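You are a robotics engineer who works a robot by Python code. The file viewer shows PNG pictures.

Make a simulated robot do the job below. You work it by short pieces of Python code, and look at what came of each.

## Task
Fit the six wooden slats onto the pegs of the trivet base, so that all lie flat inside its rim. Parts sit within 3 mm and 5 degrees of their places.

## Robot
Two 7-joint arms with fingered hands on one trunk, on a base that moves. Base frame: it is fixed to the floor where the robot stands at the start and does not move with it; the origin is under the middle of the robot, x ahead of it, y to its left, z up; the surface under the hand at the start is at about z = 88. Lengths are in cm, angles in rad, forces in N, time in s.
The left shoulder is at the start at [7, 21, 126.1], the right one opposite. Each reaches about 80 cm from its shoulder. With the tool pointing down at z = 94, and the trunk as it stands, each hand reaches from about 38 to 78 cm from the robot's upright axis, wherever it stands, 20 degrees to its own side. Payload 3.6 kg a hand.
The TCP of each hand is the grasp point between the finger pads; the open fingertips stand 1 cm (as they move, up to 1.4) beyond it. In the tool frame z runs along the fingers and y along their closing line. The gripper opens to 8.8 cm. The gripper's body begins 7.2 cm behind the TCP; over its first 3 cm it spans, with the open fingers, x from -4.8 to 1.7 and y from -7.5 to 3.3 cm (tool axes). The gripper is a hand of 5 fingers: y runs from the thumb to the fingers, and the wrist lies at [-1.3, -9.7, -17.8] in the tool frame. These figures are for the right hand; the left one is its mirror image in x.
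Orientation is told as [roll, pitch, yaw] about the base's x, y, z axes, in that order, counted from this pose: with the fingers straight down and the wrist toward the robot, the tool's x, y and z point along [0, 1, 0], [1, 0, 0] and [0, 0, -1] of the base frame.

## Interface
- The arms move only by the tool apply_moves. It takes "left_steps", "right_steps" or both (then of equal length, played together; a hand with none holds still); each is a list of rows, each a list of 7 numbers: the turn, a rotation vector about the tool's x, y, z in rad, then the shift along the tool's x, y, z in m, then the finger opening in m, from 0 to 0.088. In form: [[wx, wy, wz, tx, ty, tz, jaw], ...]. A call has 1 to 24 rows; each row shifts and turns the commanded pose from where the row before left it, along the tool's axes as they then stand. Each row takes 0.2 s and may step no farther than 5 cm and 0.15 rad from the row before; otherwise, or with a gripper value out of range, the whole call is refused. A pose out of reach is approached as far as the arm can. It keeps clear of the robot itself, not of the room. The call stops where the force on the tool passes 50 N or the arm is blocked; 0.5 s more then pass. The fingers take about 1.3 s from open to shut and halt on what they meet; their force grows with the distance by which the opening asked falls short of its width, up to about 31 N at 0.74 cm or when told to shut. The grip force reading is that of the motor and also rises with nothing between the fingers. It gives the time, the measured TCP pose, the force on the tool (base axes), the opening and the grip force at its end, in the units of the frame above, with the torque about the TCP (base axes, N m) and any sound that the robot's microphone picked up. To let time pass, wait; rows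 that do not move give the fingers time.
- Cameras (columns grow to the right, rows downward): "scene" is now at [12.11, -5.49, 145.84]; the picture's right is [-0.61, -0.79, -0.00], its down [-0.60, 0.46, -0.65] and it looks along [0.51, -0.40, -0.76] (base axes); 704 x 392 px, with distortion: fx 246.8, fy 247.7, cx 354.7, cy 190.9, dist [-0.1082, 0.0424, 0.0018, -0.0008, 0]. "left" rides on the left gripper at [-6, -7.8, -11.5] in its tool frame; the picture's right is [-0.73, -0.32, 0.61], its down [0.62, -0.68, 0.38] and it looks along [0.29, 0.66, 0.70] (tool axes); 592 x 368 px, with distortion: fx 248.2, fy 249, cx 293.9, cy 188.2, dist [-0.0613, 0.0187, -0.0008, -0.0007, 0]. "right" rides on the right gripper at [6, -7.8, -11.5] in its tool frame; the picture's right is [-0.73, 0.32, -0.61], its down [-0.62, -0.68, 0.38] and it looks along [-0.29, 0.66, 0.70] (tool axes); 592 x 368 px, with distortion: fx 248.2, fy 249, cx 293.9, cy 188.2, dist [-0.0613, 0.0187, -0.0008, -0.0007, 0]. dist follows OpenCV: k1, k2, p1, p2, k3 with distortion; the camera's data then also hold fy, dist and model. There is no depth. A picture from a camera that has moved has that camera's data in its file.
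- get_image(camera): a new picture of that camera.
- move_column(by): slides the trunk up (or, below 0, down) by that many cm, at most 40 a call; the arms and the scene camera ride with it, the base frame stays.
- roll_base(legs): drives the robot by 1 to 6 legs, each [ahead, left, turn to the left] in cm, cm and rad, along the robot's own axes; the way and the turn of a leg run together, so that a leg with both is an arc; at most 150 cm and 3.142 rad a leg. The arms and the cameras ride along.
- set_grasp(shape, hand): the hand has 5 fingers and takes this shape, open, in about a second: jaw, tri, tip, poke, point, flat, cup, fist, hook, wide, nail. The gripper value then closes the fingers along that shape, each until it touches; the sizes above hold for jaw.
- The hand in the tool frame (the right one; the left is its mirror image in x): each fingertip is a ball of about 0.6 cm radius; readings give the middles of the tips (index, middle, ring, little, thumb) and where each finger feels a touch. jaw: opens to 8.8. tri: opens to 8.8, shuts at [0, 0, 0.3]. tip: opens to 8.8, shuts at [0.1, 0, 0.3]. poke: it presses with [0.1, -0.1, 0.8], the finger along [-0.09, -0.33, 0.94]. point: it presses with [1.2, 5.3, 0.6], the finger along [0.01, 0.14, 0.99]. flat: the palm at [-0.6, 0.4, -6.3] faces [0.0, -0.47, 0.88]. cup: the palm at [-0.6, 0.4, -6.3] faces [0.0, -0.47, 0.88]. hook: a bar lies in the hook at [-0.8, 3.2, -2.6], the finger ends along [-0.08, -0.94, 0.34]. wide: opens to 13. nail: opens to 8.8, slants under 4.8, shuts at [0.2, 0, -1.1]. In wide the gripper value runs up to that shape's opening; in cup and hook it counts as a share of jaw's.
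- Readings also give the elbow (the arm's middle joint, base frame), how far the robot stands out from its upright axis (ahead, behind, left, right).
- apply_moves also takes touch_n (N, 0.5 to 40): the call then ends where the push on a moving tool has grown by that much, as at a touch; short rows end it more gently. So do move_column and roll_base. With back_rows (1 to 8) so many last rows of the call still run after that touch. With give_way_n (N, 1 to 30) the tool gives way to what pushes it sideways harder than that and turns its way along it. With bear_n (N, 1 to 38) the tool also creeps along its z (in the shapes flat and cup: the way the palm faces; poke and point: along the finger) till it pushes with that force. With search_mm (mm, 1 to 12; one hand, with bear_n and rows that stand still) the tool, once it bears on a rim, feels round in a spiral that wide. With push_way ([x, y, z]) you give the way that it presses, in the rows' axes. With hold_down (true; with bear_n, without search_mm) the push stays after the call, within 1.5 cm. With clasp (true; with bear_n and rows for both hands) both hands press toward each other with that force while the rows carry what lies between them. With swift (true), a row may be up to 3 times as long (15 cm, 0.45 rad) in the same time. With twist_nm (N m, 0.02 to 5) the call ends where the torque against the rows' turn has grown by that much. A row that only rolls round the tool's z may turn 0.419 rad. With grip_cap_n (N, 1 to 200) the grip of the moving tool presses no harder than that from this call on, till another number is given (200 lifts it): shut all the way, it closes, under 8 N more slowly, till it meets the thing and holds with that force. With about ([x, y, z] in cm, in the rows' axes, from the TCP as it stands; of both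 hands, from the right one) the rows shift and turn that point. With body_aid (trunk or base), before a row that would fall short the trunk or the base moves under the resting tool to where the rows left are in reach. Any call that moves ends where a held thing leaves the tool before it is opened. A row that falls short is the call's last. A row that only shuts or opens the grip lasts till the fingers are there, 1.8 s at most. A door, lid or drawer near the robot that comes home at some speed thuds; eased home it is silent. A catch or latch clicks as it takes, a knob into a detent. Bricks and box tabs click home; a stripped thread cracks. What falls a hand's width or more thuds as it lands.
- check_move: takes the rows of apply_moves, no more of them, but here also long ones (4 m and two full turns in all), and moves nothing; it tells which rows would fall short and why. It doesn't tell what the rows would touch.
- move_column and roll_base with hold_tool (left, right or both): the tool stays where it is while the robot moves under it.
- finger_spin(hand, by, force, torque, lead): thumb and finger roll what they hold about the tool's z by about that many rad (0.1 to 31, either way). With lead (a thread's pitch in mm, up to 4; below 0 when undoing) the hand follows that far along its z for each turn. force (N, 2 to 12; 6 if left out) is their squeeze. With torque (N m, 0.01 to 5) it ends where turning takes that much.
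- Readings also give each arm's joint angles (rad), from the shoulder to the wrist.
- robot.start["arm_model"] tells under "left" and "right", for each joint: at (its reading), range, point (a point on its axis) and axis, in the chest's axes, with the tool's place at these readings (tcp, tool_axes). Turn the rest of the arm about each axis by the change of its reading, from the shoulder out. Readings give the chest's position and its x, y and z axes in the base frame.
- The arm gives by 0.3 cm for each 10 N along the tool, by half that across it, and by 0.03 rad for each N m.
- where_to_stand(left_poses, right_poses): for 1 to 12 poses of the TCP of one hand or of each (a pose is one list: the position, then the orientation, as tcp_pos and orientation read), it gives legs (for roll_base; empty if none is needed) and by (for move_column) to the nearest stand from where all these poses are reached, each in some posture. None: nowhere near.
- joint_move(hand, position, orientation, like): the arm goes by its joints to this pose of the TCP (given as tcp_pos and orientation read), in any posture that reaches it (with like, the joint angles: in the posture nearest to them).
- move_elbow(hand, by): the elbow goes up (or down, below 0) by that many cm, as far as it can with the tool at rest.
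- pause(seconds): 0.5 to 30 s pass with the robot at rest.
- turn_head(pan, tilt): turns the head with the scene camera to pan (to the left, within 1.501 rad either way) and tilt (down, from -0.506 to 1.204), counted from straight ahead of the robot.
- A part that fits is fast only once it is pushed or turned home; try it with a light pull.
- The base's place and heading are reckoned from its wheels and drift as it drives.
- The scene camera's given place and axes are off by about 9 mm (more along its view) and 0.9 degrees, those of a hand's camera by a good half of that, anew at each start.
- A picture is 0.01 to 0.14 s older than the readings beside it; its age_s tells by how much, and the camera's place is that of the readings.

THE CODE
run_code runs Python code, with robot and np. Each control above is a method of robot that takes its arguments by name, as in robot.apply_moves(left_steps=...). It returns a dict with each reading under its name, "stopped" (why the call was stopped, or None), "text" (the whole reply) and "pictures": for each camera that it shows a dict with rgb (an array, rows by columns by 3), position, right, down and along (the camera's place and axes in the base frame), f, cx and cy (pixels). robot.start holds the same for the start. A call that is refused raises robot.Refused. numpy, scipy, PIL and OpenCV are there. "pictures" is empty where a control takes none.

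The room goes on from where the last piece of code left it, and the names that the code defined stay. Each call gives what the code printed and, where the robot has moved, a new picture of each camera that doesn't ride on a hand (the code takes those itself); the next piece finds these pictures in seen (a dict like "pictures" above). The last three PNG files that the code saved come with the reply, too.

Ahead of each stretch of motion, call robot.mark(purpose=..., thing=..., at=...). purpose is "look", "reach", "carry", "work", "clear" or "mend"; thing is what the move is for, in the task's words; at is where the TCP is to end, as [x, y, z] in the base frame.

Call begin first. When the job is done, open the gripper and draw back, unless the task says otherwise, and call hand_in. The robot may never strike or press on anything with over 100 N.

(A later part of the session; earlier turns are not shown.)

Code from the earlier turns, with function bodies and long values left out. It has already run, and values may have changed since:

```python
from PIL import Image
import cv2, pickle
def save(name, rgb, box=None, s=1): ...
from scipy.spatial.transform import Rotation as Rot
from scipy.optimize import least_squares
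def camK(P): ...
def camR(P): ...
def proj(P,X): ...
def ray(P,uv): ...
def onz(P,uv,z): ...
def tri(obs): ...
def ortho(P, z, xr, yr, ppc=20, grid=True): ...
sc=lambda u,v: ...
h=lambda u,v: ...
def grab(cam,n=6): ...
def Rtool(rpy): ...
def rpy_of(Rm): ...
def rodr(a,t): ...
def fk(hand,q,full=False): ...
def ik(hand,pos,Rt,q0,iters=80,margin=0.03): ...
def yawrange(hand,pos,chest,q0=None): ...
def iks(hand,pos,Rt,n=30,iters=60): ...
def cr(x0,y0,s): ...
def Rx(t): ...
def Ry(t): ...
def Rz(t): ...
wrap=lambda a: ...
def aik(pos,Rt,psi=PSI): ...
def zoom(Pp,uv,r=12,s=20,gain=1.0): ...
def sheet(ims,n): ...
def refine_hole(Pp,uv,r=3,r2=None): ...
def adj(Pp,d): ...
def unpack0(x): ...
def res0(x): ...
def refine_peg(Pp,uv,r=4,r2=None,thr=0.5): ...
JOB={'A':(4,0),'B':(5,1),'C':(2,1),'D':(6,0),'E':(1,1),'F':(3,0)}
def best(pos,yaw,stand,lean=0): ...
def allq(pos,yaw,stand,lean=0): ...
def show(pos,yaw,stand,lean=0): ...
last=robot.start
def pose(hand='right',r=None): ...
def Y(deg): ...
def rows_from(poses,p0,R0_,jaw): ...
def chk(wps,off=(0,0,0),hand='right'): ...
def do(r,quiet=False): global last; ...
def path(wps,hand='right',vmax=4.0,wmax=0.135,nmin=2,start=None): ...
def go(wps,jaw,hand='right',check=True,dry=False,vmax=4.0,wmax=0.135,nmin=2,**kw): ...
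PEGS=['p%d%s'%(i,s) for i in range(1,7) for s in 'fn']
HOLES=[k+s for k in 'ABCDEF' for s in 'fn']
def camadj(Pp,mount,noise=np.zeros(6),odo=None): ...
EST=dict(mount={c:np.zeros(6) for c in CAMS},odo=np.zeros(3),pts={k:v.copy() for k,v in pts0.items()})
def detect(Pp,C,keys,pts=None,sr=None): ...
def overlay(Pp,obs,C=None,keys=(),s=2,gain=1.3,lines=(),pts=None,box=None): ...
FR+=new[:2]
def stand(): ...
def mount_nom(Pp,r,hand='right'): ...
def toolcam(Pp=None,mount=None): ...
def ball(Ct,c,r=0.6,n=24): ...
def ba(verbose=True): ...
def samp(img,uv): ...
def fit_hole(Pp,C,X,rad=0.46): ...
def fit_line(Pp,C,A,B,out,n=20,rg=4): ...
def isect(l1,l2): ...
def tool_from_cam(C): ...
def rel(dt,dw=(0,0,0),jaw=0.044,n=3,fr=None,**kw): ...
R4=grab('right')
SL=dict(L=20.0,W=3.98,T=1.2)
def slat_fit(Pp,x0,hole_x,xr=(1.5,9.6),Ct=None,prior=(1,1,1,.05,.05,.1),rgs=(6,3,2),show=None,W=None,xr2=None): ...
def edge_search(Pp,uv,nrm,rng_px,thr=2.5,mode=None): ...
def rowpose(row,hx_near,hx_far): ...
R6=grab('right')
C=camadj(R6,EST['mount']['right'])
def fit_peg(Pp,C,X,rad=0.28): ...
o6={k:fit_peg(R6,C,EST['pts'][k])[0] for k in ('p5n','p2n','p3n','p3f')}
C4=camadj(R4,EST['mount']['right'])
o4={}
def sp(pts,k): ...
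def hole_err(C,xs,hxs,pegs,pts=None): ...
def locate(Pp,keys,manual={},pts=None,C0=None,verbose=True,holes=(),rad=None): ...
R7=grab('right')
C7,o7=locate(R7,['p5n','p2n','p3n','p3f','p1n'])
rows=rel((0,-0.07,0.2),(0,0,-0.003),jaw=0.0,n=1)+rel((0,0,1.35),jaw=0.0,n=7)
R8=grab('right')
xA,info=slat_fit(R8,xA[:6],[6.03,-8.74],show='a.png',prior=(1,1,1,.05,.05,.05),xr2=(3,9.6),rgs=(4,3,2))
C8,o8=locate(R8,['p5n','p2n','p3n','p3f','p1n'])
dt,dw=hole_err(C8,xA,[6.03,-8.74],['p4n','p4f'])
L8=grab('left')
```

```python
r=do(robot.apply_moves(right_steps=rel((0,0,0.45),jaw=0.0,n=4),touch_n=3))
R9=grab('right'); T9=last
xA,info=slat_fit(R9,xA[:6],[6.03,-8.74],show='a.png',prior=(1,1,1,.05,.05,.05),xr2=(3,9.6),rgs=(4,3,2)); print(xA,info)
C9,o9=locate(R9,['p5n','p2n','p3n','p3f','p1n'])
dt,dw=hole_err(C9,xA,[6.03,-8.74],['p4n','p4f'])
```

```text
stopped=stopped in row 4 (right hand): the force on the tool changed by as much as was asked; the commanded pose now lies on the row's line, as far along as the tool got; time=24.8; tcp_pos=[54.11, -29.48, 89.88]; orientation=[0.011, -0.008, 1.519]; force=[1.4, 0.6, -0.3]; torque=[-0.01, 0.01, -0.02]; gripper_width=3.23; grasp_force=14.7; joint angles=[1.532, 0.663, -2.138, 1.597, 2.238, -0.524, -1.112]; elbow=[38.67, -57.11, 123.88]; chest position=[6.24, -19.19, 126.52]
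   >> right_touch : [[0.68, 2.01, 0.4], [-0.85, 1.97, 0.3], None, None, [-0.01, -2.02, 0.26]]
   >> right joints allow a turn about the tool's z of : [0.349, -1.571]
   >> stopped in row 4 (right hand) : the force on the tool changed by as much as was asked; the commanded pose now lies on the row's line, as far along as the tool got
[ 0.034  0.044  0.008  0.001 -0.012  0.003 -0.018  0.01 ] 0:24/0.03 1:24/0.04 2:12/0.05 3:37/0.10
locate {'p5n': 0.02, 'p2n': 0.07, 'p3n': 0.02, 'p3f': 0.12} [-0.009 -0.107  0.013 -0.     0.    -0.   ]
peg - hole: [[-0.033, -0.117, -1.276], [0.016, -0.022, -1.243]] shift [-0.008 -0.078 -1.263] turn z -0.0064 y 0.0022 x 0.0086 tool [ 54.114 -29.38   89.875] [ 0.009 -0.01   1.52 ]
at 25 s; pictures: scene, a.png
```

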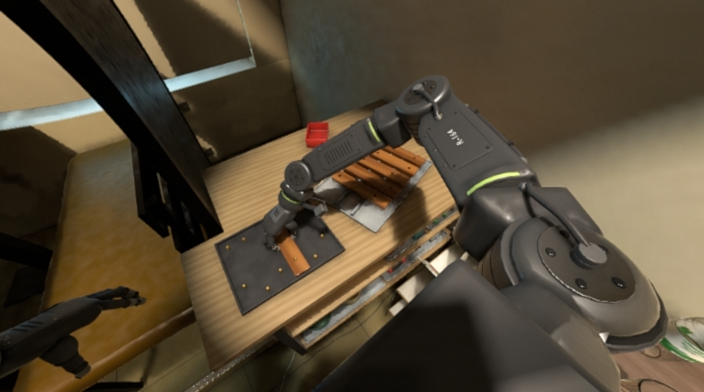

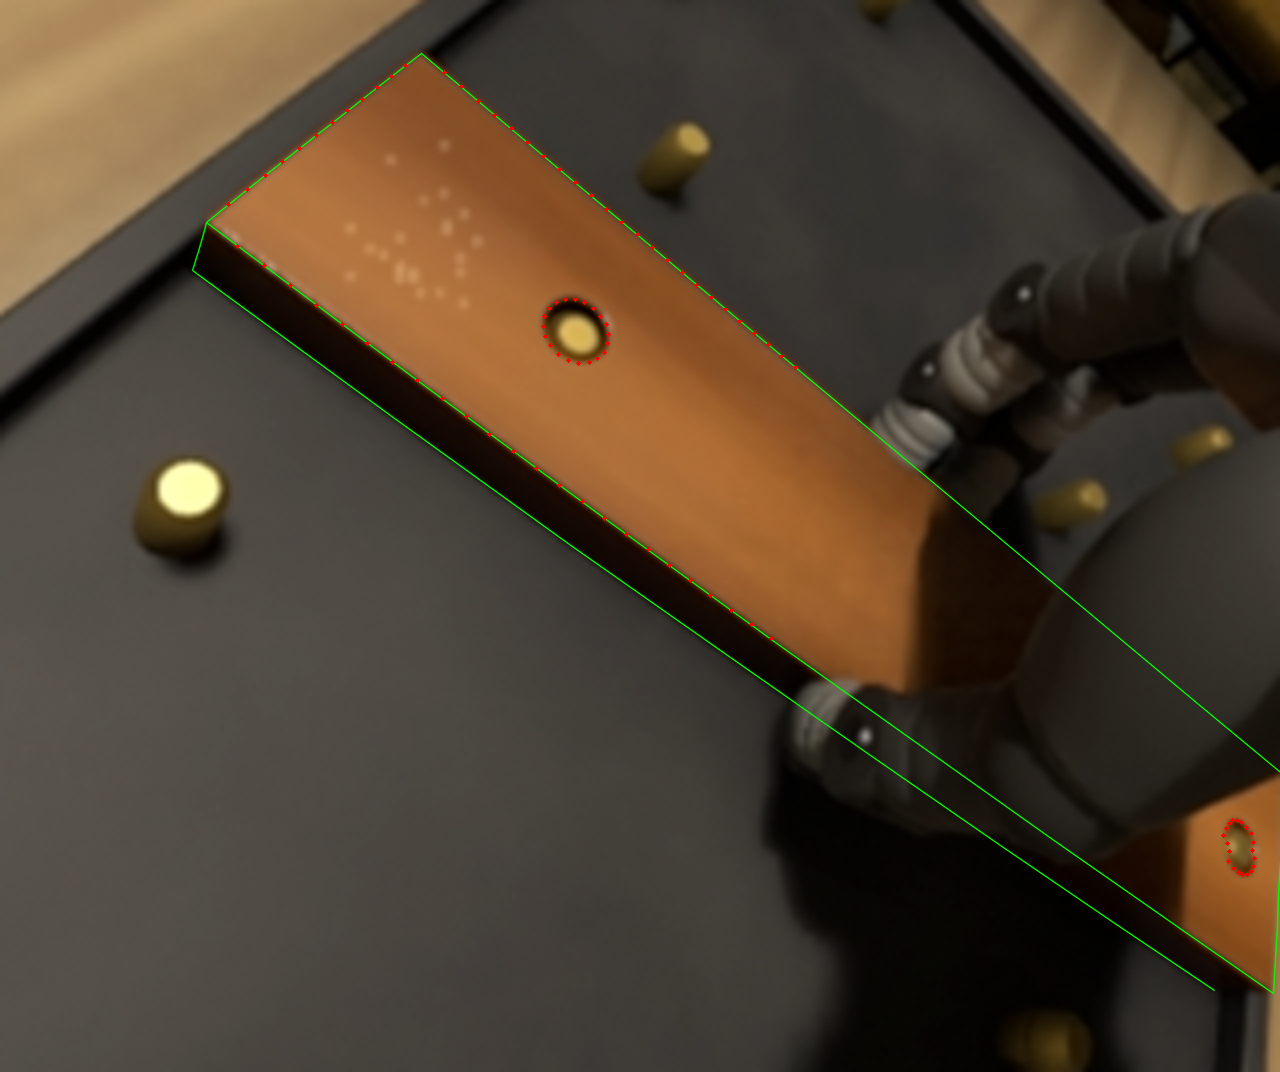

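```python
# hole places along each slat, from its middle (far +), by the matching row
def rowc(row):
    pn,pf=EST['pts']['p%dn'%row],EST['pts']['p%df'%row]; d=(pf-pn)/np.linalg.norm(pf-pn); return pn,pf,d
pn,pf,d4=rowc(4); mid4=(pn+pf)/2-d4*(8.74-6.03)/2
dd=np.mean([rowc(i)[2] for i in range(1,7)],0); dd/=np.linalg.norm(dd)
PO={i:((rowc(i)[1]-mid4)@dd,(rowc(i)[0]-mid4)@dd) for i in range(1,7)}; print(PO)
HO={k:((PO[r_][0],PO[r_][1]) if not fl else (-PO[r_][1],-PO[r_][0])) for k,(r_,fl) in JOB.items()}; print(HO)
def slatpose(k):
    a_,b_=EST['pts'][k+'f'],EST['pts'][k+'n']; d=(a_-b_)/np.linalg.norm(a_-b_)
    return (a_+b_)/2-d*(HO[k][0]+HO[k][1])/2,np.degrees(np.arctan2(d[1],d[0]))
for k in JOB: print(k,slatpose(k))
cB,aB=slatpose('B'); p,_=pose()
wps=[(p[0],p[1],p[2]+2.5,87),(54.5,-38,97,35),(55,-50,97.5,-35),(cB[0],cB[1],cB[2]+3.0,aB-90)]
go(wps,0.044,dry=True)
for w in wps: print(w); show(w[:3],w[3],stand())
```

```text
{1: (np.float64(7.334922995842955), np.float64(-5.016786176586398)), 2: (np.float64(7.139371739333165), np.float64(-8.807044528794227)), 3: (np.float64(3.5581553604726306), np.float64(-6.400718923126049)), 4: (np.float64(8.715829261115607), np.float64(-6.005829380379948)), 5: (np.float64(5.363298355140686), np.float64(-8.179440610896469)), 6: (np.float64(6.963085498677879), np.float64(-4.190173782816376))}
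{'A': (np.float64(8.715829261115607), np.float64(-6.005829380379948)), 'B': (np.float64(8.179440610896469), np.float64(-5.363298355140686)), 'C': (np.float64(8.807044528794227), np.float64(-7.139371739333165)), 'D': (np.float64(6.963085498677879), np.float64(-4.190173782816376)), 'E': (np.float64(5.016786176586398), np.float64(-7.334922995842955)), 'F': (np.float64(3.5581553604726306), np.float64(-6.400718923126049))}
A (array([ 54.139, -50.672,  90.826]), np.float64(13.591029535861406))
B (array([ 55.521, -56.   ,  90.826]), np.float64(13.641026475729356))
C (array([ 56.709, -61.359,  90.826]), np.float64(13.112613820315834))
D (array([ 58.042, -66.669,  90.826]), np.float64(13.714013779207708))
E (array([ 59.275, -71.967,  90.826]), np.float64(13.643454810360815))
F (array([ 60.513, -77.153,  90.826]), np.float64(12.574296163668729))
ok 23
(np.float64(54.11), np.float64(-29.48), np.float64(92.38), 87)
    br 0 psi 228 312 m 0.70 [ 1.38  0.76 -1.82  1.64  1.92 -0.71 -0.9 ] [ 30. -40.  -5.]
    br 1 psi 224 312 m 0.70 [ 1.38  0.76 -1.82  1.64 -1.22  0.71  2.24] [ 30. -40.  -5.]
(54.5, -38, 97, 35)
    br 0 psi 236 316 m 0.49 [ 1.59  1.06 -1.99  2.03  1.   -0.63  0.63] [ 24. -46.  -1.]
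    br 1 psi 236 300 m 0.49 [ 1.59  1.06 -1.99  2.03 -2.14  0.63 -2.51] [ 24. -46.  -1.]
(55, -50, 97.5, -35)
    br 0 psi 236 264 m 0.20 [ 1.82  1.04 -2.27  2.06  0.76 -1.22  1.91] [ 24. -46.   3.]
    br 1 psi 236 264 m 0.20 [ 1.82  1.04 -2.27  2.06 -2.39  1.22 -1.23] [ 24. -46.   3.]
(np.float64(55.520803795536665), np.float64(-56.00048619614471), np.float64(93.82553721912025), np.float64(-76.35897352427064))
    br 0 psi 136 136 m 0.01 [ 1.88 -0.39  2.52  1.77 -2.66 -0.14  1.03] [ 35. -11.   7.]
    br 0 psi 232 240 m 0.09 [ 1.82  0.84 -2.42  1.77  1.09 -1.33  2.42] [ 28. -43.   3.]
    br 1 psi 136 136 m 0.01 [ 1.88 -0.39  2.52  1.77  0.48  0.14 -2.11] [ 35. -11.   7.]
    br 1 psi 232 240 m 0.09 [ 1.82  0.84 -2.42  1.77 -2.06  1.33 -0.72] [ 28. -43.   3.]
at 25 s; pictures: scene
```

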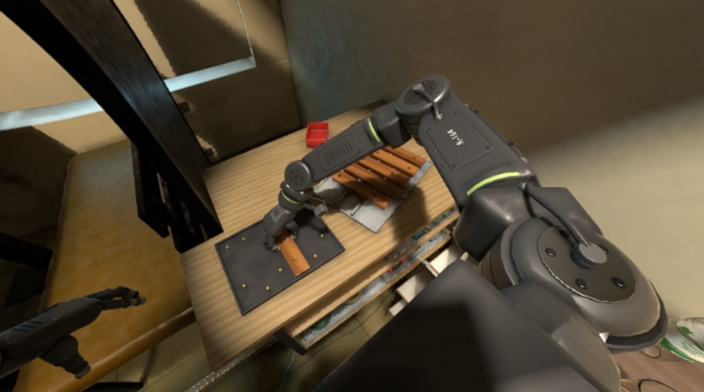

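```python
p,_=pose()
robot.mark(purpose='clear',thing='first wooden slat',at=[float(p[0]),float(p[1]),float(p[2]+2.5)])
r=do(robot.apply_moves(right_steps=[[0,0,0,0,0,0,0.045]]+rel((0,0,-2.5),jaw=0.045,fr=[0.7,1,0.8])))
R10=grab('right'); T10=last
C10,o10=locate(R10,['p5n','p2n','p3n','p3f','p1n','p4n','p6n','p5f','p2f'])
robot.mark(purpose='reach',thing='second wooden slat',at=[float(v) for v in cB])
r=go(wps[1:],0.044)
print(r['right_fingertips'])
R11=grab('right'); T11=last
C=camadj(R11,EST['mount']['right']); obs=detect(R11,C,HOLES)
Image.fromarray(overlay(R10,o10,C10,PEGS,2)).save('a.png')
Image.fromarray(overlay(R11,obs,C,HOLES,2)).save('b.png')
```

```text
stopped=None; time=27.0; tcp_pos=[54.17, -29.44, 92.36]; orientation=[0.011, -0.008, 1.518]; force=[0.7, 0.0, 0.6]; torque=[-0.01, -0.01, 0.02]; gripper_width=4.52; grasp_force=0.0; joint angles=[1.587, 0.688, -2.133, 1.641, 2.224, -0.553, -1.065]; elbow=[38.03, -57.72, 125.34]; chest position=[6.24, -19.18, 126.52]
   >> right joints allow a turn about the tool's z of : [0.349, -1.571]
locate {'p5n': 0.12, 'p2n': 0.11, 'p3n': 0.11, 'p3f': 0.04, 'p4n': 0.21} [-0.065  0.043 -0.025  0.     0.     0.   ]
stopped=None; time=32.2; tcp_pos=[55.71, -55.97, 93.93]; orientation=[-0.001, -0.003, -1.327]; force=[-0.5, -0.4, 0.1]; torque=[0.02, -0.03, 0.01]; gripper_width=4.49; grasp_force=0.0; joint angles=[1.71, 0.906, -2.264, 1.777, 1.009, -1.414, 2.377]; elbow=[33.37, -62.69, 127.94]; chest position=[6.2, -19.3, 126.85]
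   >> right joints allow a turn about the tool's z of : [0.873, -1.396]
[[0.77, 2.8, 0.41], [-0.76, 2.85, 0.3], [-2.09, -0.55, -4.71], [-3.14, -0.72, -5.26], [-0.01, -2.92, 0.3]]
at 32 s; pictures: scene, a.png, b.png
```

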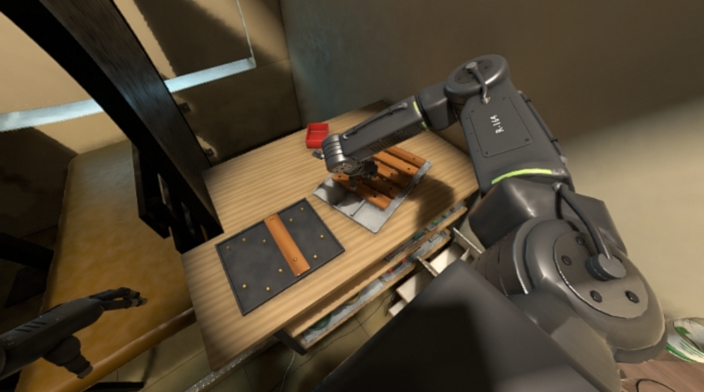

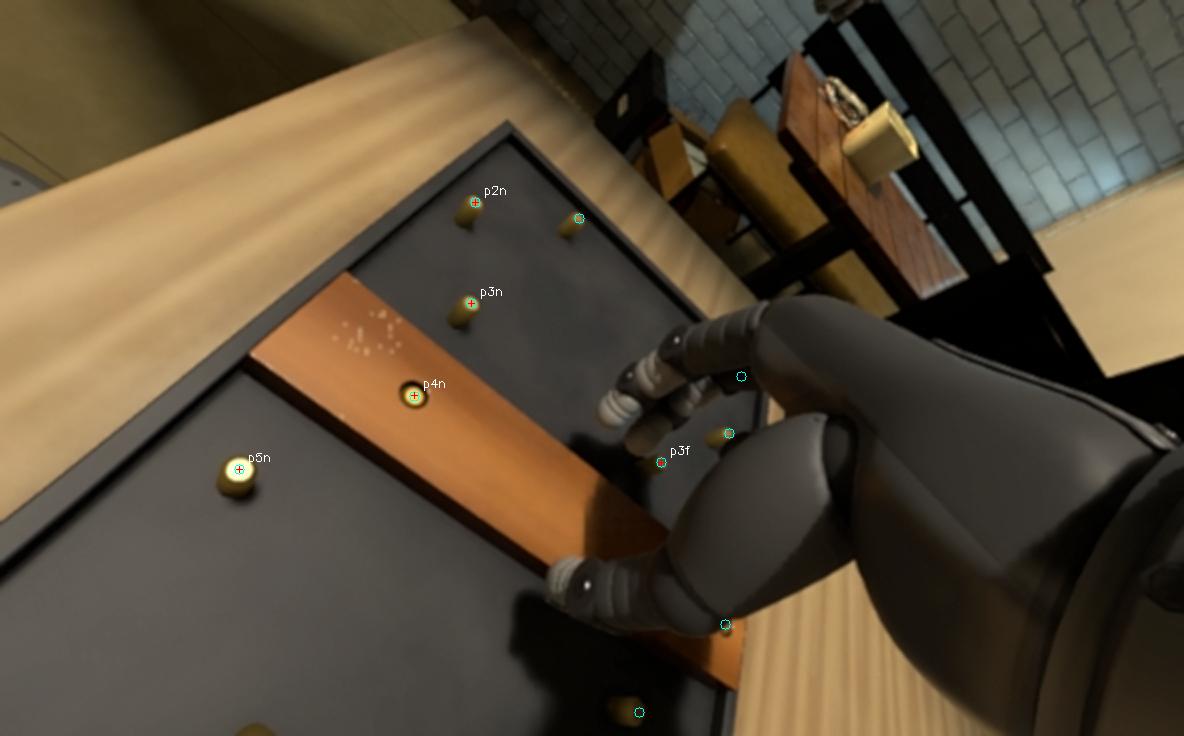

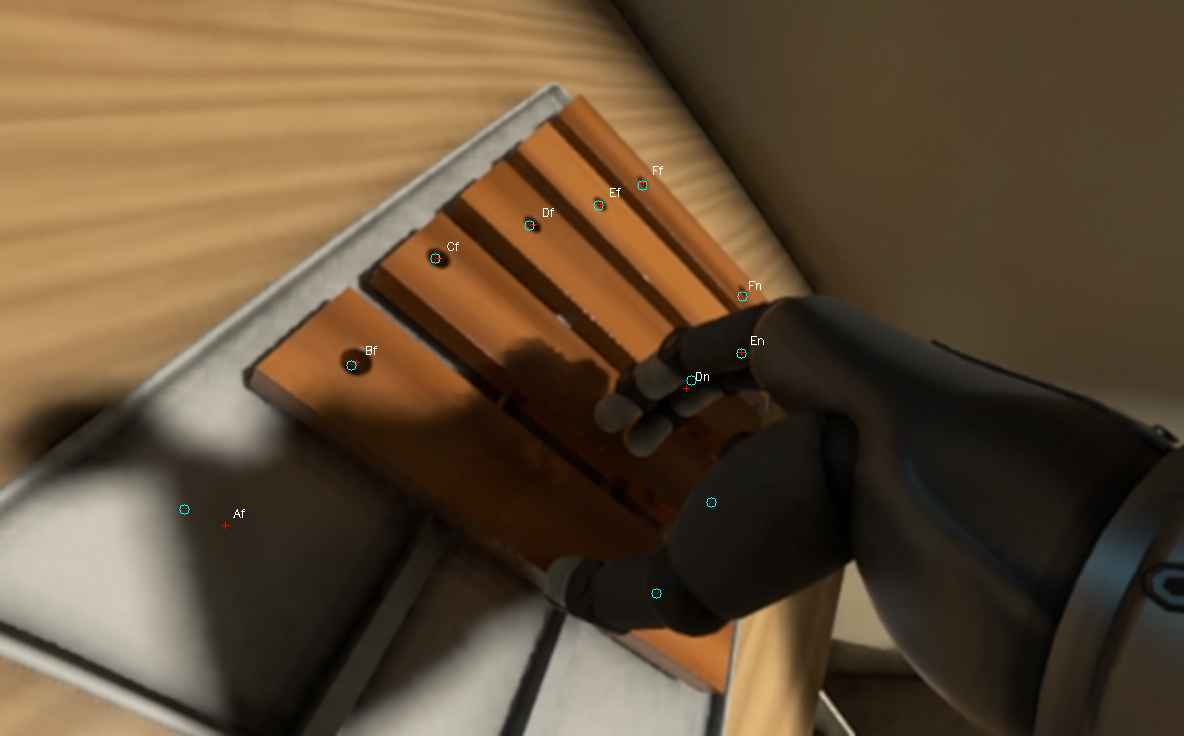

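```python
o11={}
for k in ('Bf','Cf','Df','Ef','Ff'):
    hf=fit_hole(R11,C,onz(C,obs[k],EST['pts'][k][2])[0]); print(k,hf); o11[k]=proj(C,hf[0])[0]
FR.append(dict(cam='right',P=R11,ep=1,obs=o11))
o10b=dict(o10); FR.append(dict(cam='right',P=R10,ep=1,obs=o10b))
ba()
def slat_fit(Pp,x0,hole_x,near=((1.5,9.6),(-9.6,-7.2)),far=((3,9.6),),ends=(1,-1),Ct=None,prior=(1,1,1,.05,.05,.05),rgs=(5,3,2),show=None,gain=1.3,bottom=()):
    Ct=Ct or toolcam(); W=SL['W']; x=np.array(x0[:6],float); xp=x.copy()
    M=[];Tn=[];Ou=[];Id=[]
    for j,(rs_,sg) in enumerate(((near,-1),(far,1))):
        for a_,b_ in rs_:
            for u in np.arange(a_,b_,0.33): M.append([u,sg*W/2,0]);Tn.append([1,0,0]);Ou.append([0,sg,0]);Id.append(j)
    for sg in ends:
        for v in np.linspace(-W/2+.35,W/2-.35 if sg>0 else 0.9,12 if sg>0 else 8): M.append([10*sg,v,0]);Tn.append([0,1,0]);Ou.append([sg,0,0]);Id.append(2 if sg>0 else 4)
    for hx in np.atleast_1d(hole_x):
        for t in np.linspace(0,2*np.pi,20,endpoint=False): M.append([hx+.445*np.cos(t),.445*np.sin(t),0]);Tn.append([-np.sin(t),np.cos(t),0]);Ou.append([-np.cos(t),-np.sin(t),0]);Id.append(3)
    M,Tn,Ou,Id=map(np.array,(M,Tn,Ou,Id))
    x=np.r_[x,0.,0.]
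    def W3(x,A): return (A+(Id==3)[:,None]*(np.array([x[6],0,0])-x[7]*Ou))@Rot.from_rotvec(x[3:6]).as_matrix().T+x[:3]
    for rg in rgs:
        uv=proj(Ct,W3(x,M)); tg=proj(Ct,W3(x,M+.01*Tn))-uv; n=np.c_[tg[:,1],-tg[:,0]]; n/=np.linalg.norm(n,axis=1,keepdims=True)
        n*=np.sign(np.sum(n*(proj(Ct,W3(x,M+.03*Ou))-uv),1))[:,None]
        e,ok=edge_search(Pp,uv,n,rg,1.5)
        def rs(x): return np.r_[(np.sum((proj(Ct,W3(x,M))-e)*n,1)/0.25)[ok]*0.5,(x[:6]-xp)/np.array(prior),x[6]/0.05,x[7]/0.03]
        s=least_squares(rs,x,loss='cauchy',f_scale=1.0); x=s.x
    rr=np.sum((proj(Ct,W3(x,M))-e)*n,1)
    info=' '.join('%d:%d/%d/%.2f'%(i,(ok&(Id==i)&(np.abs(rr)<.6)).sum(),(Id==i).sum(),np.median(rr[ok&(Id==i)])) for i in range(5) if (ok&(Id==i)).any())
    if show:
        Rm=Rot.from_rotvec(x[3:6]).as_matrix(); box=np.array([[10,-W/2,0],[10,W/2,0],[-10,W/2,0],[-10,-W/2,0],[10,-W/2,0]])@Rm.T+x[:3]
        bot=np.array([[10,-W/2,0],[10,-W/2,SL['T']],[-10,-W/2,SL['T']]])@Rm.T+x[:3]
        im=overlay(Pp,{},Ct,(),3,gain,[box,bot],box=(50,60,430,368))
        for q,o_ in zip(e,ok): cv2.circle(im,(int((q[0]-50+.5)*3),int((q[1]-60+.5)*3)),2,(255,0,0) if o_ else (0,0,255),-1)
        Image.fromarray(im).save(show)
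    return x,info
def slat_in_tool(k,C):
    pt,Rt_=tool_from_cam(C); c,a_=slatpose(k); Rs=Rtool([0,0,np.radians(a_-90)])
    return np.r_[Rt_.T@(c-pt),Rot.from_matrix(Rt_.T@Rs).as_rotvec()]
x0=slat_in_tool('B',FR[9]['C']); print('model',x0)
xB,info=slat_fit(R11,x0,[HO['B'][0]],near=((2,9.6),(-9.6,-6.5)),prior=(1,1,1,.004,.004,.02),show='a.png',gain=1.8); print(xB,info)
```

```text
Bf (array([ 63.492, -54.258,  90.826]), np.float64(0.448489955883226), np.float64(0.0052904875264096485), np.int64(32))
Cf (array([ 65.246, -59.47 ,  90.826]), np.float64(0.430287227196023), np.float64(0.004808792709170784), np.int64(32))
Df (array([ 64.808, -65.228,  90.826]), np.float64(0.4214557392466006), np.float64(0.006981952523668372), np.int64(32))
Ef (array([ 64.176, -71.045,  90.826]), np.float64(0.41048548837749343), np.float64(0.006287046032576654), np.int64(32))
Ff (array([ 64.125, -76.712,  90.826]), np.float64(0.4202457426386974), np.float64(0.011787048893212915), np.int64(32))
scene [-0.001  0.264 -0.284  0.004  0.005  0.018] +- [0.148 0.16  0.136 0.002 0.002 0.002]
right [-0.844 -0.622 -0.249  0.003  0.01  -0.004] +- [0.054 0.046 0.071 0.001 0.001 0.002]
left [ 0.156 -0.662  0.324  0.004  0.001 -0.006] +- [0.182 0.226 0.17  0.004 0.005 0.004]
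cam in tool [  7.073  -7.812 -11.399] odo [-0.006 -0.254  0.001] zpeg 89.98 zslat 90.88 [0.096 0.095 0.039 0.041]
0 scene 24 rms 0.14 worst An 0.35 [-0.017  0.001  0.018 -0.    -0.    -0.001]
1 right 21 rms 0.19 worst Cf 0.84 [ 0.004  0.003 -0.043  0.    -0.     0.001]
2 left 5 rms 0.04 worst p4f 0.08 [ 0.012 -0.009 -0.002 -0.    -0.     0.   ]
3 scene 20 rms 0.17 worst Cf 0.83 [ 0.013  0.002 -0.017  0.     0.     0.001]
4 right 20 rms 0.19 worst Bc1 0.79 [ 0.017 -0.017  0.084  0.     0.     0.003]
5 right 15 rms 0.11 worst Ac2 0.33 [ 0.043  0.02  -0.086  0.001 -0.001 -0.001]
6 right 11 rms 0.23 worst Ac2 0.82 [-0.05  -0.001  0.033  0.     0.    -0.002]
7 right 7 rms 0.08 worst p5n 0.14 [ 0.02  -0.021  0.043 -0.    -0.     0.   ]
8 right 7 rms 0.13 worst Bn 0.30 [-0.003 -0.029  0.001  0.     0.    -0.   ]
9 right 5 rms 0.14 worst Cf 0.32 [-0.008  0.029 -0.016  0.001 -0.    -0.001]
10 right 5 rms 0.06 worst p4n 0.12 [-0.032  0.021 -0.015  0.     0.     0.   ]
p1 [ 62.07  -16.694] [ 49.744 -16.099] 12.34 -2.76
p2 [ 61.664 -21.063] [ 45.754 -20.318] 15.93 -2.68
p3 [ 57.884 -25.269] [ 47.942 -24.782] 9.95 -2.81
p4 [ 62.821 -29.894] [ 48.126 -29.178] 14.71 -2.79
p5 [ 59.268 -34.099] [ 45.747 -33.445] 13.54 -2.77
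p6 [ 60.653 -38.528] [ 49.521 -38.006] 11.14 -2.69
A [ 62.615 -48.688] [ 48.262 -52.136] 14.76 13.51
B [ 63.468 -54.151] [ 50.274 -57.314] 13.57 13.48
C [ 65.227 -59.38 ] [ 49.697 -63.03 ] 15.95 13.23
D [ 64.764 -65.083] [ 53.921 -67.717] 11.16 13.65
E [ 64.109 -70.857] [ 52.111 -73.74 ] 12.34 13.51
F [ 64.016 -76.469] [ 54.24  -78.605] 10.01 12.32
model [-0.152 -0.039  3.017  0.005  0.     0.011]
[-0.16   0.014  3.036  0.005  0.001  0.009  0.027  0.005] 0:32/34/0.01 1:9/20/-1.45 2:5/12/-1.41 3:20/20/0.05 4:7/8/0.01
at 32 s; pictures: a.png
```

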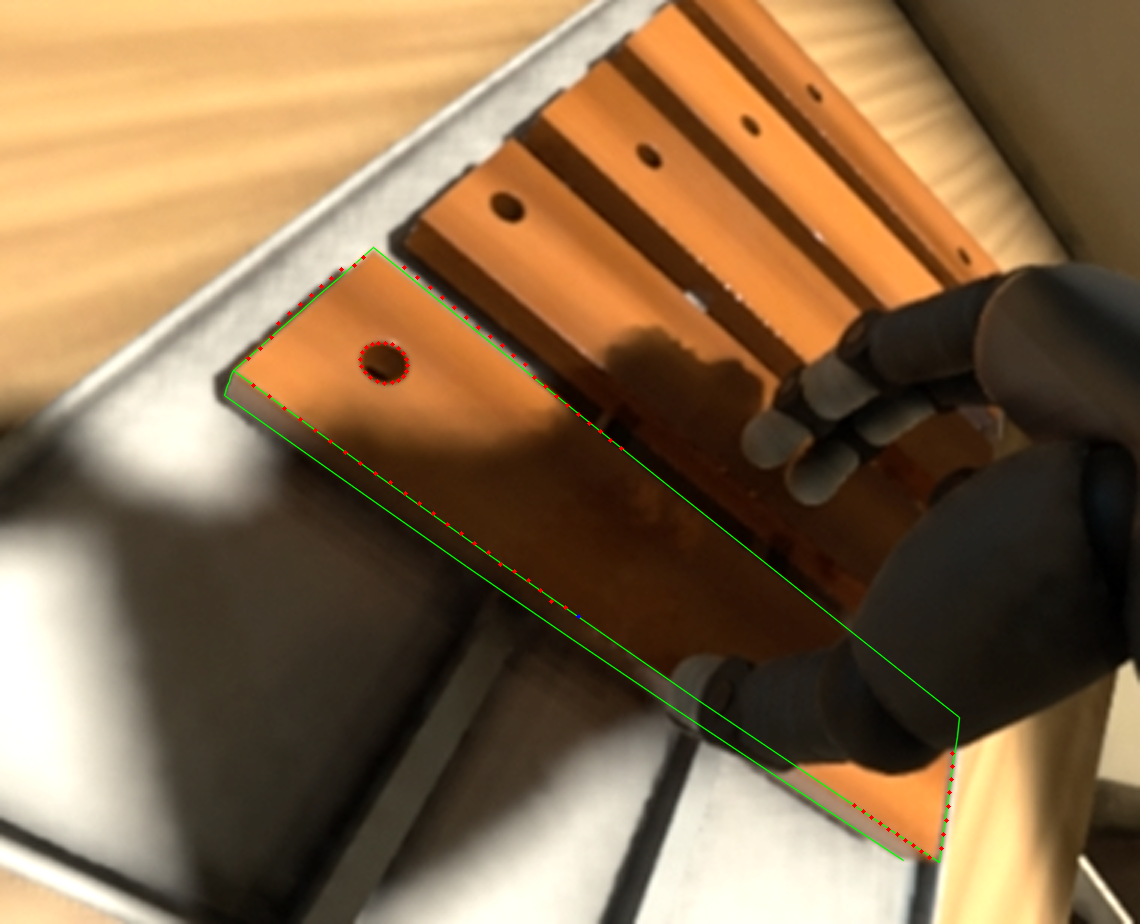

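```python
def descend_grip(xs,top=0.1,yoff=0.05):
    rows=rel((xs[0],xs[1]-yoff,1.2),(0,0,xs[5]),n=2)+rel((0,0,xs[2]-top-1.2),fr=[1,0.7,0.3])
    r=do(robot.apply_moves(right_steps=rows,touch_n=4))
    return r
r=descend_grip(xB)
R12=grab('right')
x1,info=slat_fit(R12,[0,0.05,0.1,0.005,0,0],[HO['B'][0]],prior=(1,1,.3,.004,.004,.02)); print(x1,info)
if not r['stopped'] and abs(x1[1])<0.3 and -0.1<x1[2]<0.22:
    r=do(robot.apply_moves(right_steps=[[0,0,0,0,0,0,0.0]],grip_cap_n=15)); print(r['right_fingertips'])
    R13=grab('right')
    xB,info=slat_fit(R13,x1,[HO['B'][0]],prior=(1,1,.3,.02,.02,.03),show='a.png',gain=1.8); print(xB,info)
```

```text
stopped=None; time=34.0; tcp_pos=[55.37, -56.02, 90.96]; orientation=[-0.002, -0.003, -1.333]; force=[0.1, 0.7, 1.0]; torque=[-0.02, -0.03, -0.03]; gripper_width=4.47; grasp_force=0.0; joint angles=[1.63, 0.874, -2.26, 1.726, 0.977, -1.375, 2.414]; elbow=[34.25, -62.39, 126.32]; chest position=[6.2, -19.28, 126.85]
   >> right_touch : [None, [-0.69, 3.83, 0.15], None, None, None]
   >> right joints allow a turn about the tool's z of : [1.047, -1.571]
[ 0.028  0.152  0.187 -0.003  0.003 -0.     0.002  0.006] 0:29/33/-0.02 1:20/20/-0.15 2:10/12/0.04 3:20/20/0.02 4:7/8/0.00
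stopped=None; time=35.0; tcp_pos=[55.37, -55.94, 90.89]; orientation=[-0.002, -0.003, -1.335]; force=[0.3, -0.5, -0.3]; torque=[-0.01, -0.03, 0.02]; gripper_width=3.43; grasp_force=14.8; joint angles=[1.63, 0.876, -2.26, 1.724, 0.977, -1.374, 2.414]; elbow=[34.25, -62.39, 126.32]; chest position=[6.23, -19.31, 126.85]
   >> left_mean force : [-0.27, 0.11, -0.02]
   >> right_mean force : [-0.25, -0.02, 0.27]
   >> right_touch : [[0.73, 2.0, 0.31], [-0.67, 1.98, 0.27], None, None, [0.12, -1.96, 0.15]]
   >> right joints allow a turn about the tool's z of : [1.047, -1.571]
[[0.7, 2.28, 0.26], [-0.76, 2.28, 0.34], [-2.15, -0.52, -4.91], [-2.98, -0.71, -5.41], [0.08, -2.38, 0.18]]
[ 0.043  0.031  0.134 -0.005 -0.     0.011  0.012  0.011] 0:28/33/-0.01 1:20/20/-0.09 2:11/12/0.06 3:20/20/0.01 4:6/8/-0.02
at 35 s; pictures: scene, a.png
```

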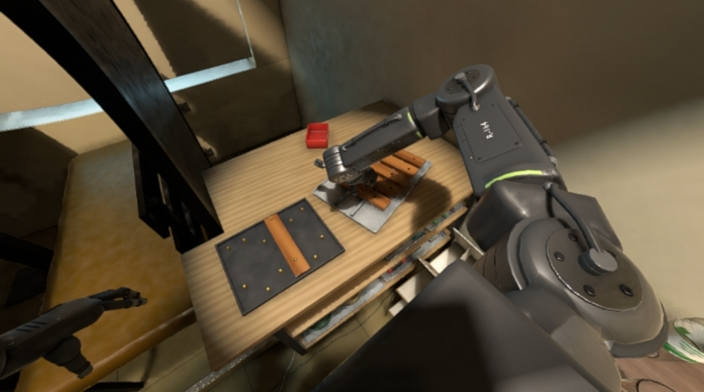

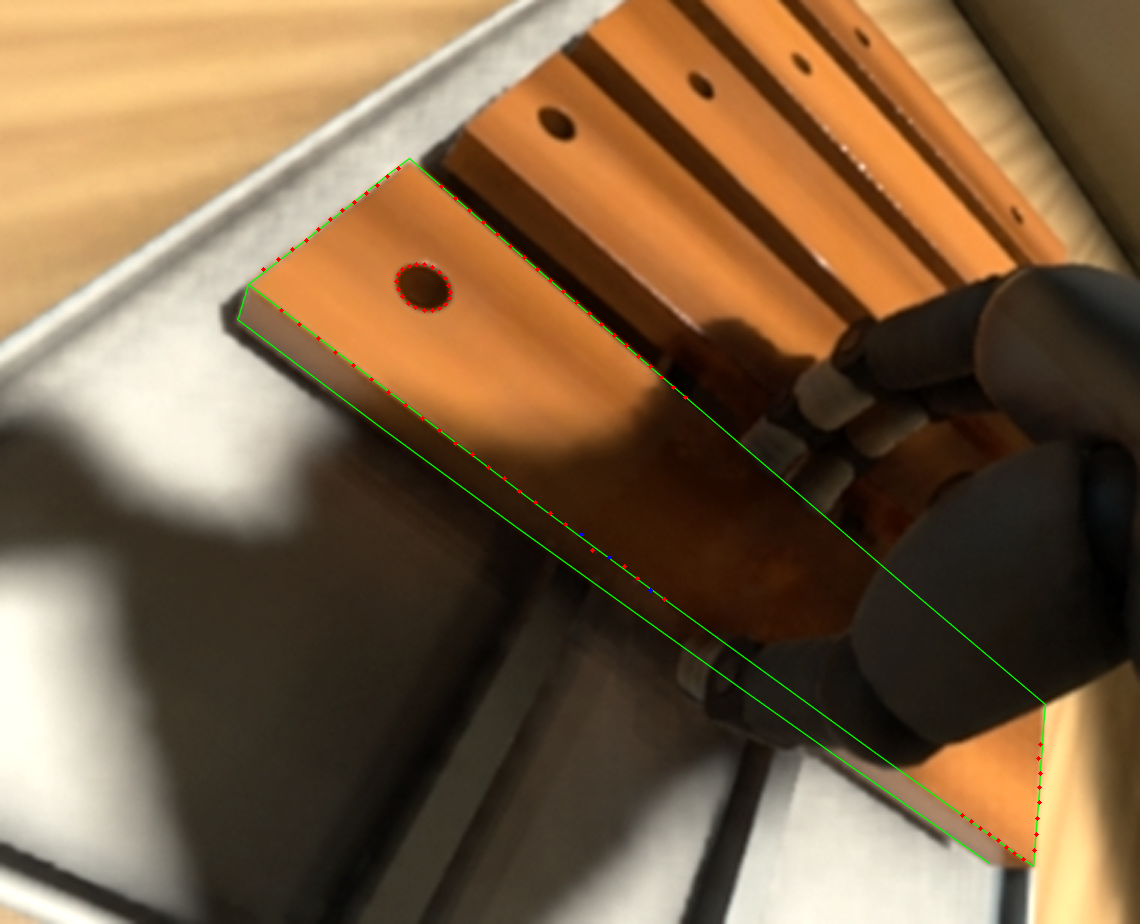

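```python
def hover_target(row,xs,hx,ysign,gap=0.6):
    """TCP pose that puts the holes (hx: + end first) over the row's pegs"""
    pn,pf,d=rowc(row); ax=-d if ysign>0 else d     # direction of the slat's +x
    c=(pn+pf)/2-ax*((hx[0]+hx[1])/2+xs[6])+[0,0,SL['T']+gap]
    yaw=np.degrees(np.arctan2(d[1],d[0]))+90*ysign
    Rs=Y(yaw); Rt_=Rs@Rot.from_rotvec(xs[3:6]).as_matrix().T
    p=c-Rt_@xs[:3]; e=np.degrees(rpy_of(Rt_))
    return (p[0],p[1],p[2],e[2],e[0],e[1])
tg=hover_target(5,xB,HO['B'],1); print(tg)
robot.mark(purpose='carry',thing='second wooden slat onto the pegs of row 5',at=[float(tg[0]),float(tg[1]),90.9])
r=do(robot.apply_moves(right_steps=rel((0,0,-2.2),jaw=0.0,fr=[0.6,1,0.8])))
R14=grab('right',3)
x2,info=slat_fit(R14,xB,[HO['B'][0]],prior=(1,1,.3,.03,.03,.03)); print(x2,info)
if not r['stopped'] and x2[2]<0.25 and abs(x2[3])<0.06 and abs(x2[4])<0.06:
    xB=x2; tg=hover_target(5,xB,HO['B'],1)
    r=go([(55.2,-52,95.3,-45),(54.3,-41,95.3,40),(tg[0],tg[1]-0.6,93.6,tg[3]-2,tg[4],tg[5]),tg],0.0)
    R15=grab('right')
    xB,info=slat_fit(R15,xB,[HO['B'][0]],prior=(1,1,.3,.03,.03,.03),show='a.png'); print(xB,info)
    C15,o15=locate(R15,['p6n','p4n','p3n','p2n','p3f','p6f','p2f','p1n'])
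    Image.fromarray(overlay(R15,o15,C15,PEGS,2)).save('b.png')
    dt,dw=hole_err(C15,xB,HO['B'],['p5n','p5f'])
```

```text
(np.float64(53.967704066621785), np.float64(-33.87283736971738), np.float64(91.9118773936852), np.float64(87.84441633852423), np.float64(0.022477918456227302), np.float64(0.2997157807177041))
stopped=None; time=36.2; tcp_pos=[55.51, -56.07, 93.1]; orientation=[-0.002, -0.003, -1.335]; force=[0.3, -0.2, -0.9]; torque=[-0.02, -0.01, 0.01]; gripper_width=3.22; grasp_force=14.2; joint angles=[1.682, 0.906, -2.248, 1.768, 0.998, -1.417, 2.384]; elbow=[33.75, -62.89, 127.06]; chest position=[6.32, -19.23, 126.83]
   >> right_touch : [[0.82, 1.86, 0.4], [-0.67, 1.89, 0.26], None, None, [-0.07, -2.09, 0.23]]
   >> right joints allow a turn about the tool's z of : [0.873, -1.396]
[ 0.005 -0.03   0.133  0.003 -0.004  0.001  0.023  0.006] 0:19/33/-0.02 1:20/20/-0.01 2:8/12/0.02 3:20/20/-0.00 4:8/8/-0.04
stopped=None; time=41.4; tcp_pos=[53.84, -33.66, 91.93]; orientation=[0.007, -0.004, 1.522]; force=[-0.1, 0.0, -1.1]; torque=[-0.01, -0.01, 0.0]; gripper_width=3.27; grasp_force=15.1; joint angles=[1.426, 0.846, -1.892, 1.651, 2.046, -0.717, -1.056]; elbow=[35.19, -61.38, 121.95]; chest position=[6.12, -19.27, 126.22]
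   >> right_touch : [[0.67, 1.93, 0.35], [-0.89, 1.97, 0.24], None, None, [-0.04, -2.14, 0.16]]
   >> right joints allow a turn about the tool's z of : [0.349, -1.571]
[-0.069 -0.06   0.129  0.008  0.014  0.005  0.058 -0.001] 0:33/33/-0.02 1:7/20/-0.38 2:9/12/0.02 3:20/20/-0.01 4:8/8/-0.03
locate {'p6n': 0.04, 'p4n': 0.08, 'p3n': 0.19, 'p2n': 0.08} [ 0.103 -0.034  0.056  0.    -0.001 -0.   ]
peg - hole: [[0.009, -0.04, 0.806], [0.012, 0.005, 0.536]] shift [ 0.011 -0.013  0.643] turn z -0.0033 y -0.0199 x -0.0007 tool [ 53.942 -33.769  91.949] [ 0.005 -0.007  1.524]
at 41 s; pictures: scene, a.png, b.png
```

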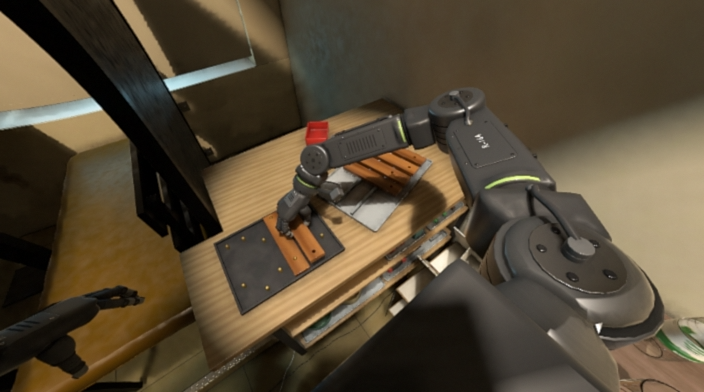

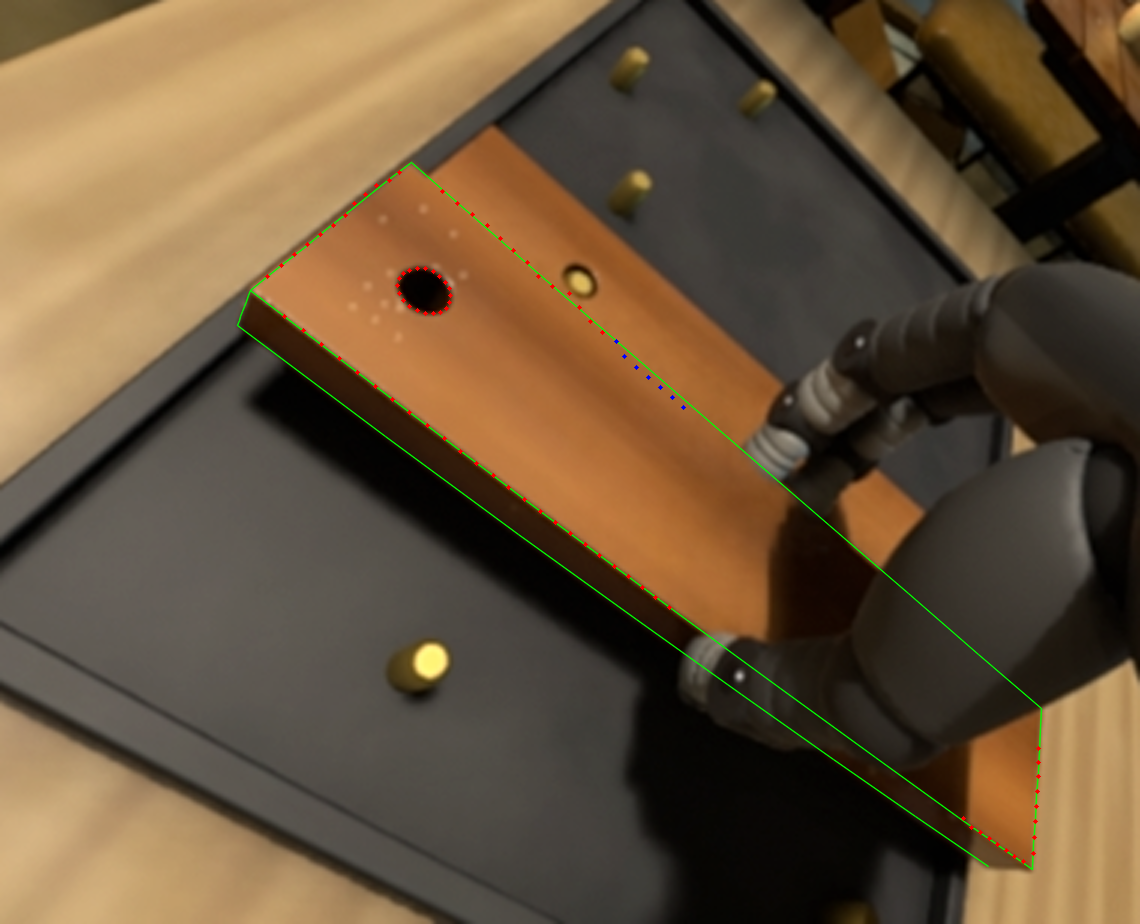

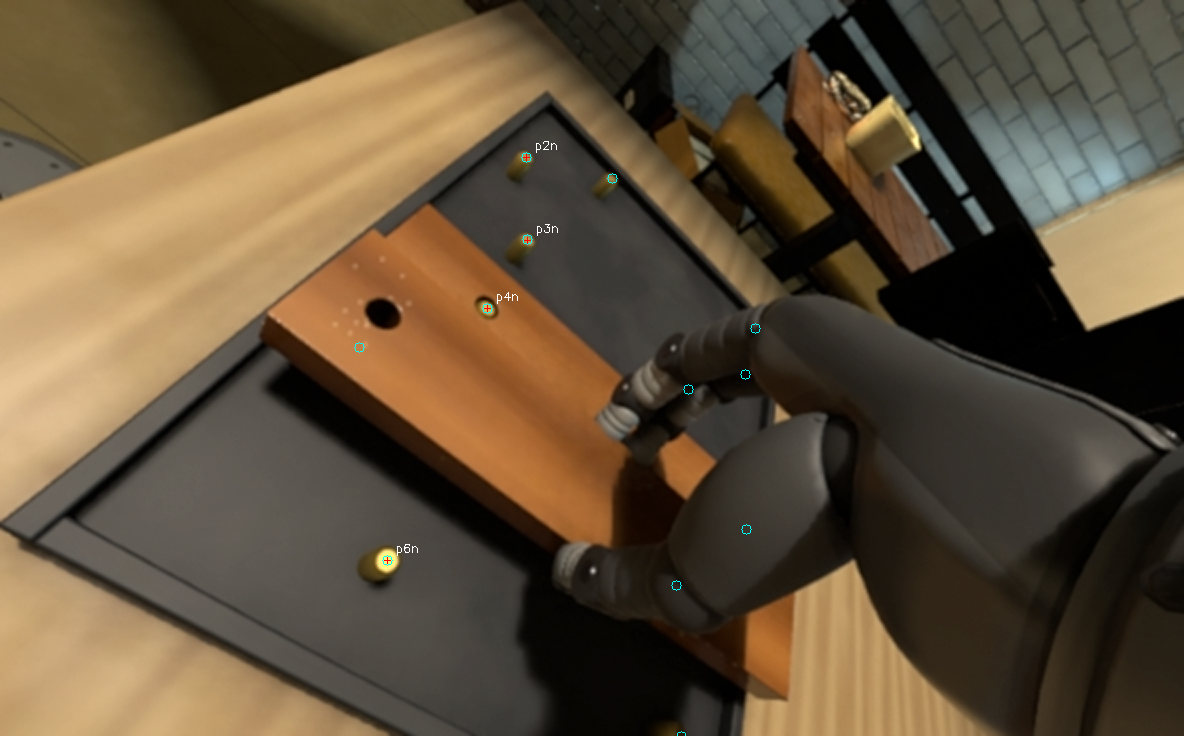

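```python
for nm,Pp in (('13',R13),('14',R14),('15',R15)):
    for far in (((3,9.6),),()):
        x_,info=slat_fit(Pp,x2,[HO['B'][0]],far=far,prior=(1,1,.3,.03,.03,.03),rgs=(3,2,2)); print(nm,x_,info)
    Ct=toolcam(); X=np.array([HO['B'][0],0,0.13]); print('   hole',fit_hole(Pp,Ct,X))
ims=[]
for p_ in [(134,158),(393,347),(191,156)]:
    ims+=[zoom(Pp,p_,16,10,1.3) for Pp in (R14,R15)]
Image.fromarray(sheet(ims,2)).save('a.png')
L15=grab('left'); save('c.png',L15['rgb'],(290,0,460,110),7)
```

```text
13 [ 0.044  0.032  0.135 -0.005 -0.001  0.011  0.011  0.012] 0:28/33/-0.01 1:20/20/-0.09 2:11/12/0.06 3:20/20/0.01 4:6/8/-0.01
13 [0.042 0.017 0.137 0.012 0.001 0.01  0.012 0.013] 0:27/33/-0.06 2:12/12/0.09 3:20/20/0.01 4:6/8/-0.06
   hole (array([8.231, 0.102, 0.13 ]), np.float64(0.4539284154031857), np.float64(0.0057608277887711), np.int64(32))
14 [ 0.003 -0.033  0.13   0.004 -0.003  0.001  0.025  0.006] 0:19/33/-0.03 1:20/20/-0.01 2:8/12/0.02 3:20/20/-0.00 4:8/8/-0.05
14 [ 0.005 -0.03   0.133  0.004 -0.004  0.001  0.023  0.006] 0:19/33/-0.03 2:8/12/0.03 3:20/20/-0.00 4:8/8/-0.04
   hole (array([ 8.205, -0.044,  0.13 ]), np.float64(0.4492845131071206), np.float64(0.00414571546453979), np.int64(32))
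15 [-0.068 -0.059  0.129  0.006  0.014  0.005  0.058 -0.001] 0:33/33/-0.02 1:6/20/-0.36 2:9/12/0.02 3:20/20/-0.01 4:8/8/-0.03
15 [-0.067 -0.061  0.133  0.011  0.014  0.005  0.057 -0.   ] 0:33/33/-0.03 2:9/12/0.02 3:20/20/-0.02 4:8/8/-0.02
   hole (array([8.181, 0.062, 0.13 ]), np.float64(0.4457578559232565), np.float64(0.0036864993017163283), np.int64(32))
at 41 s; pictures: a.png, c.png
```

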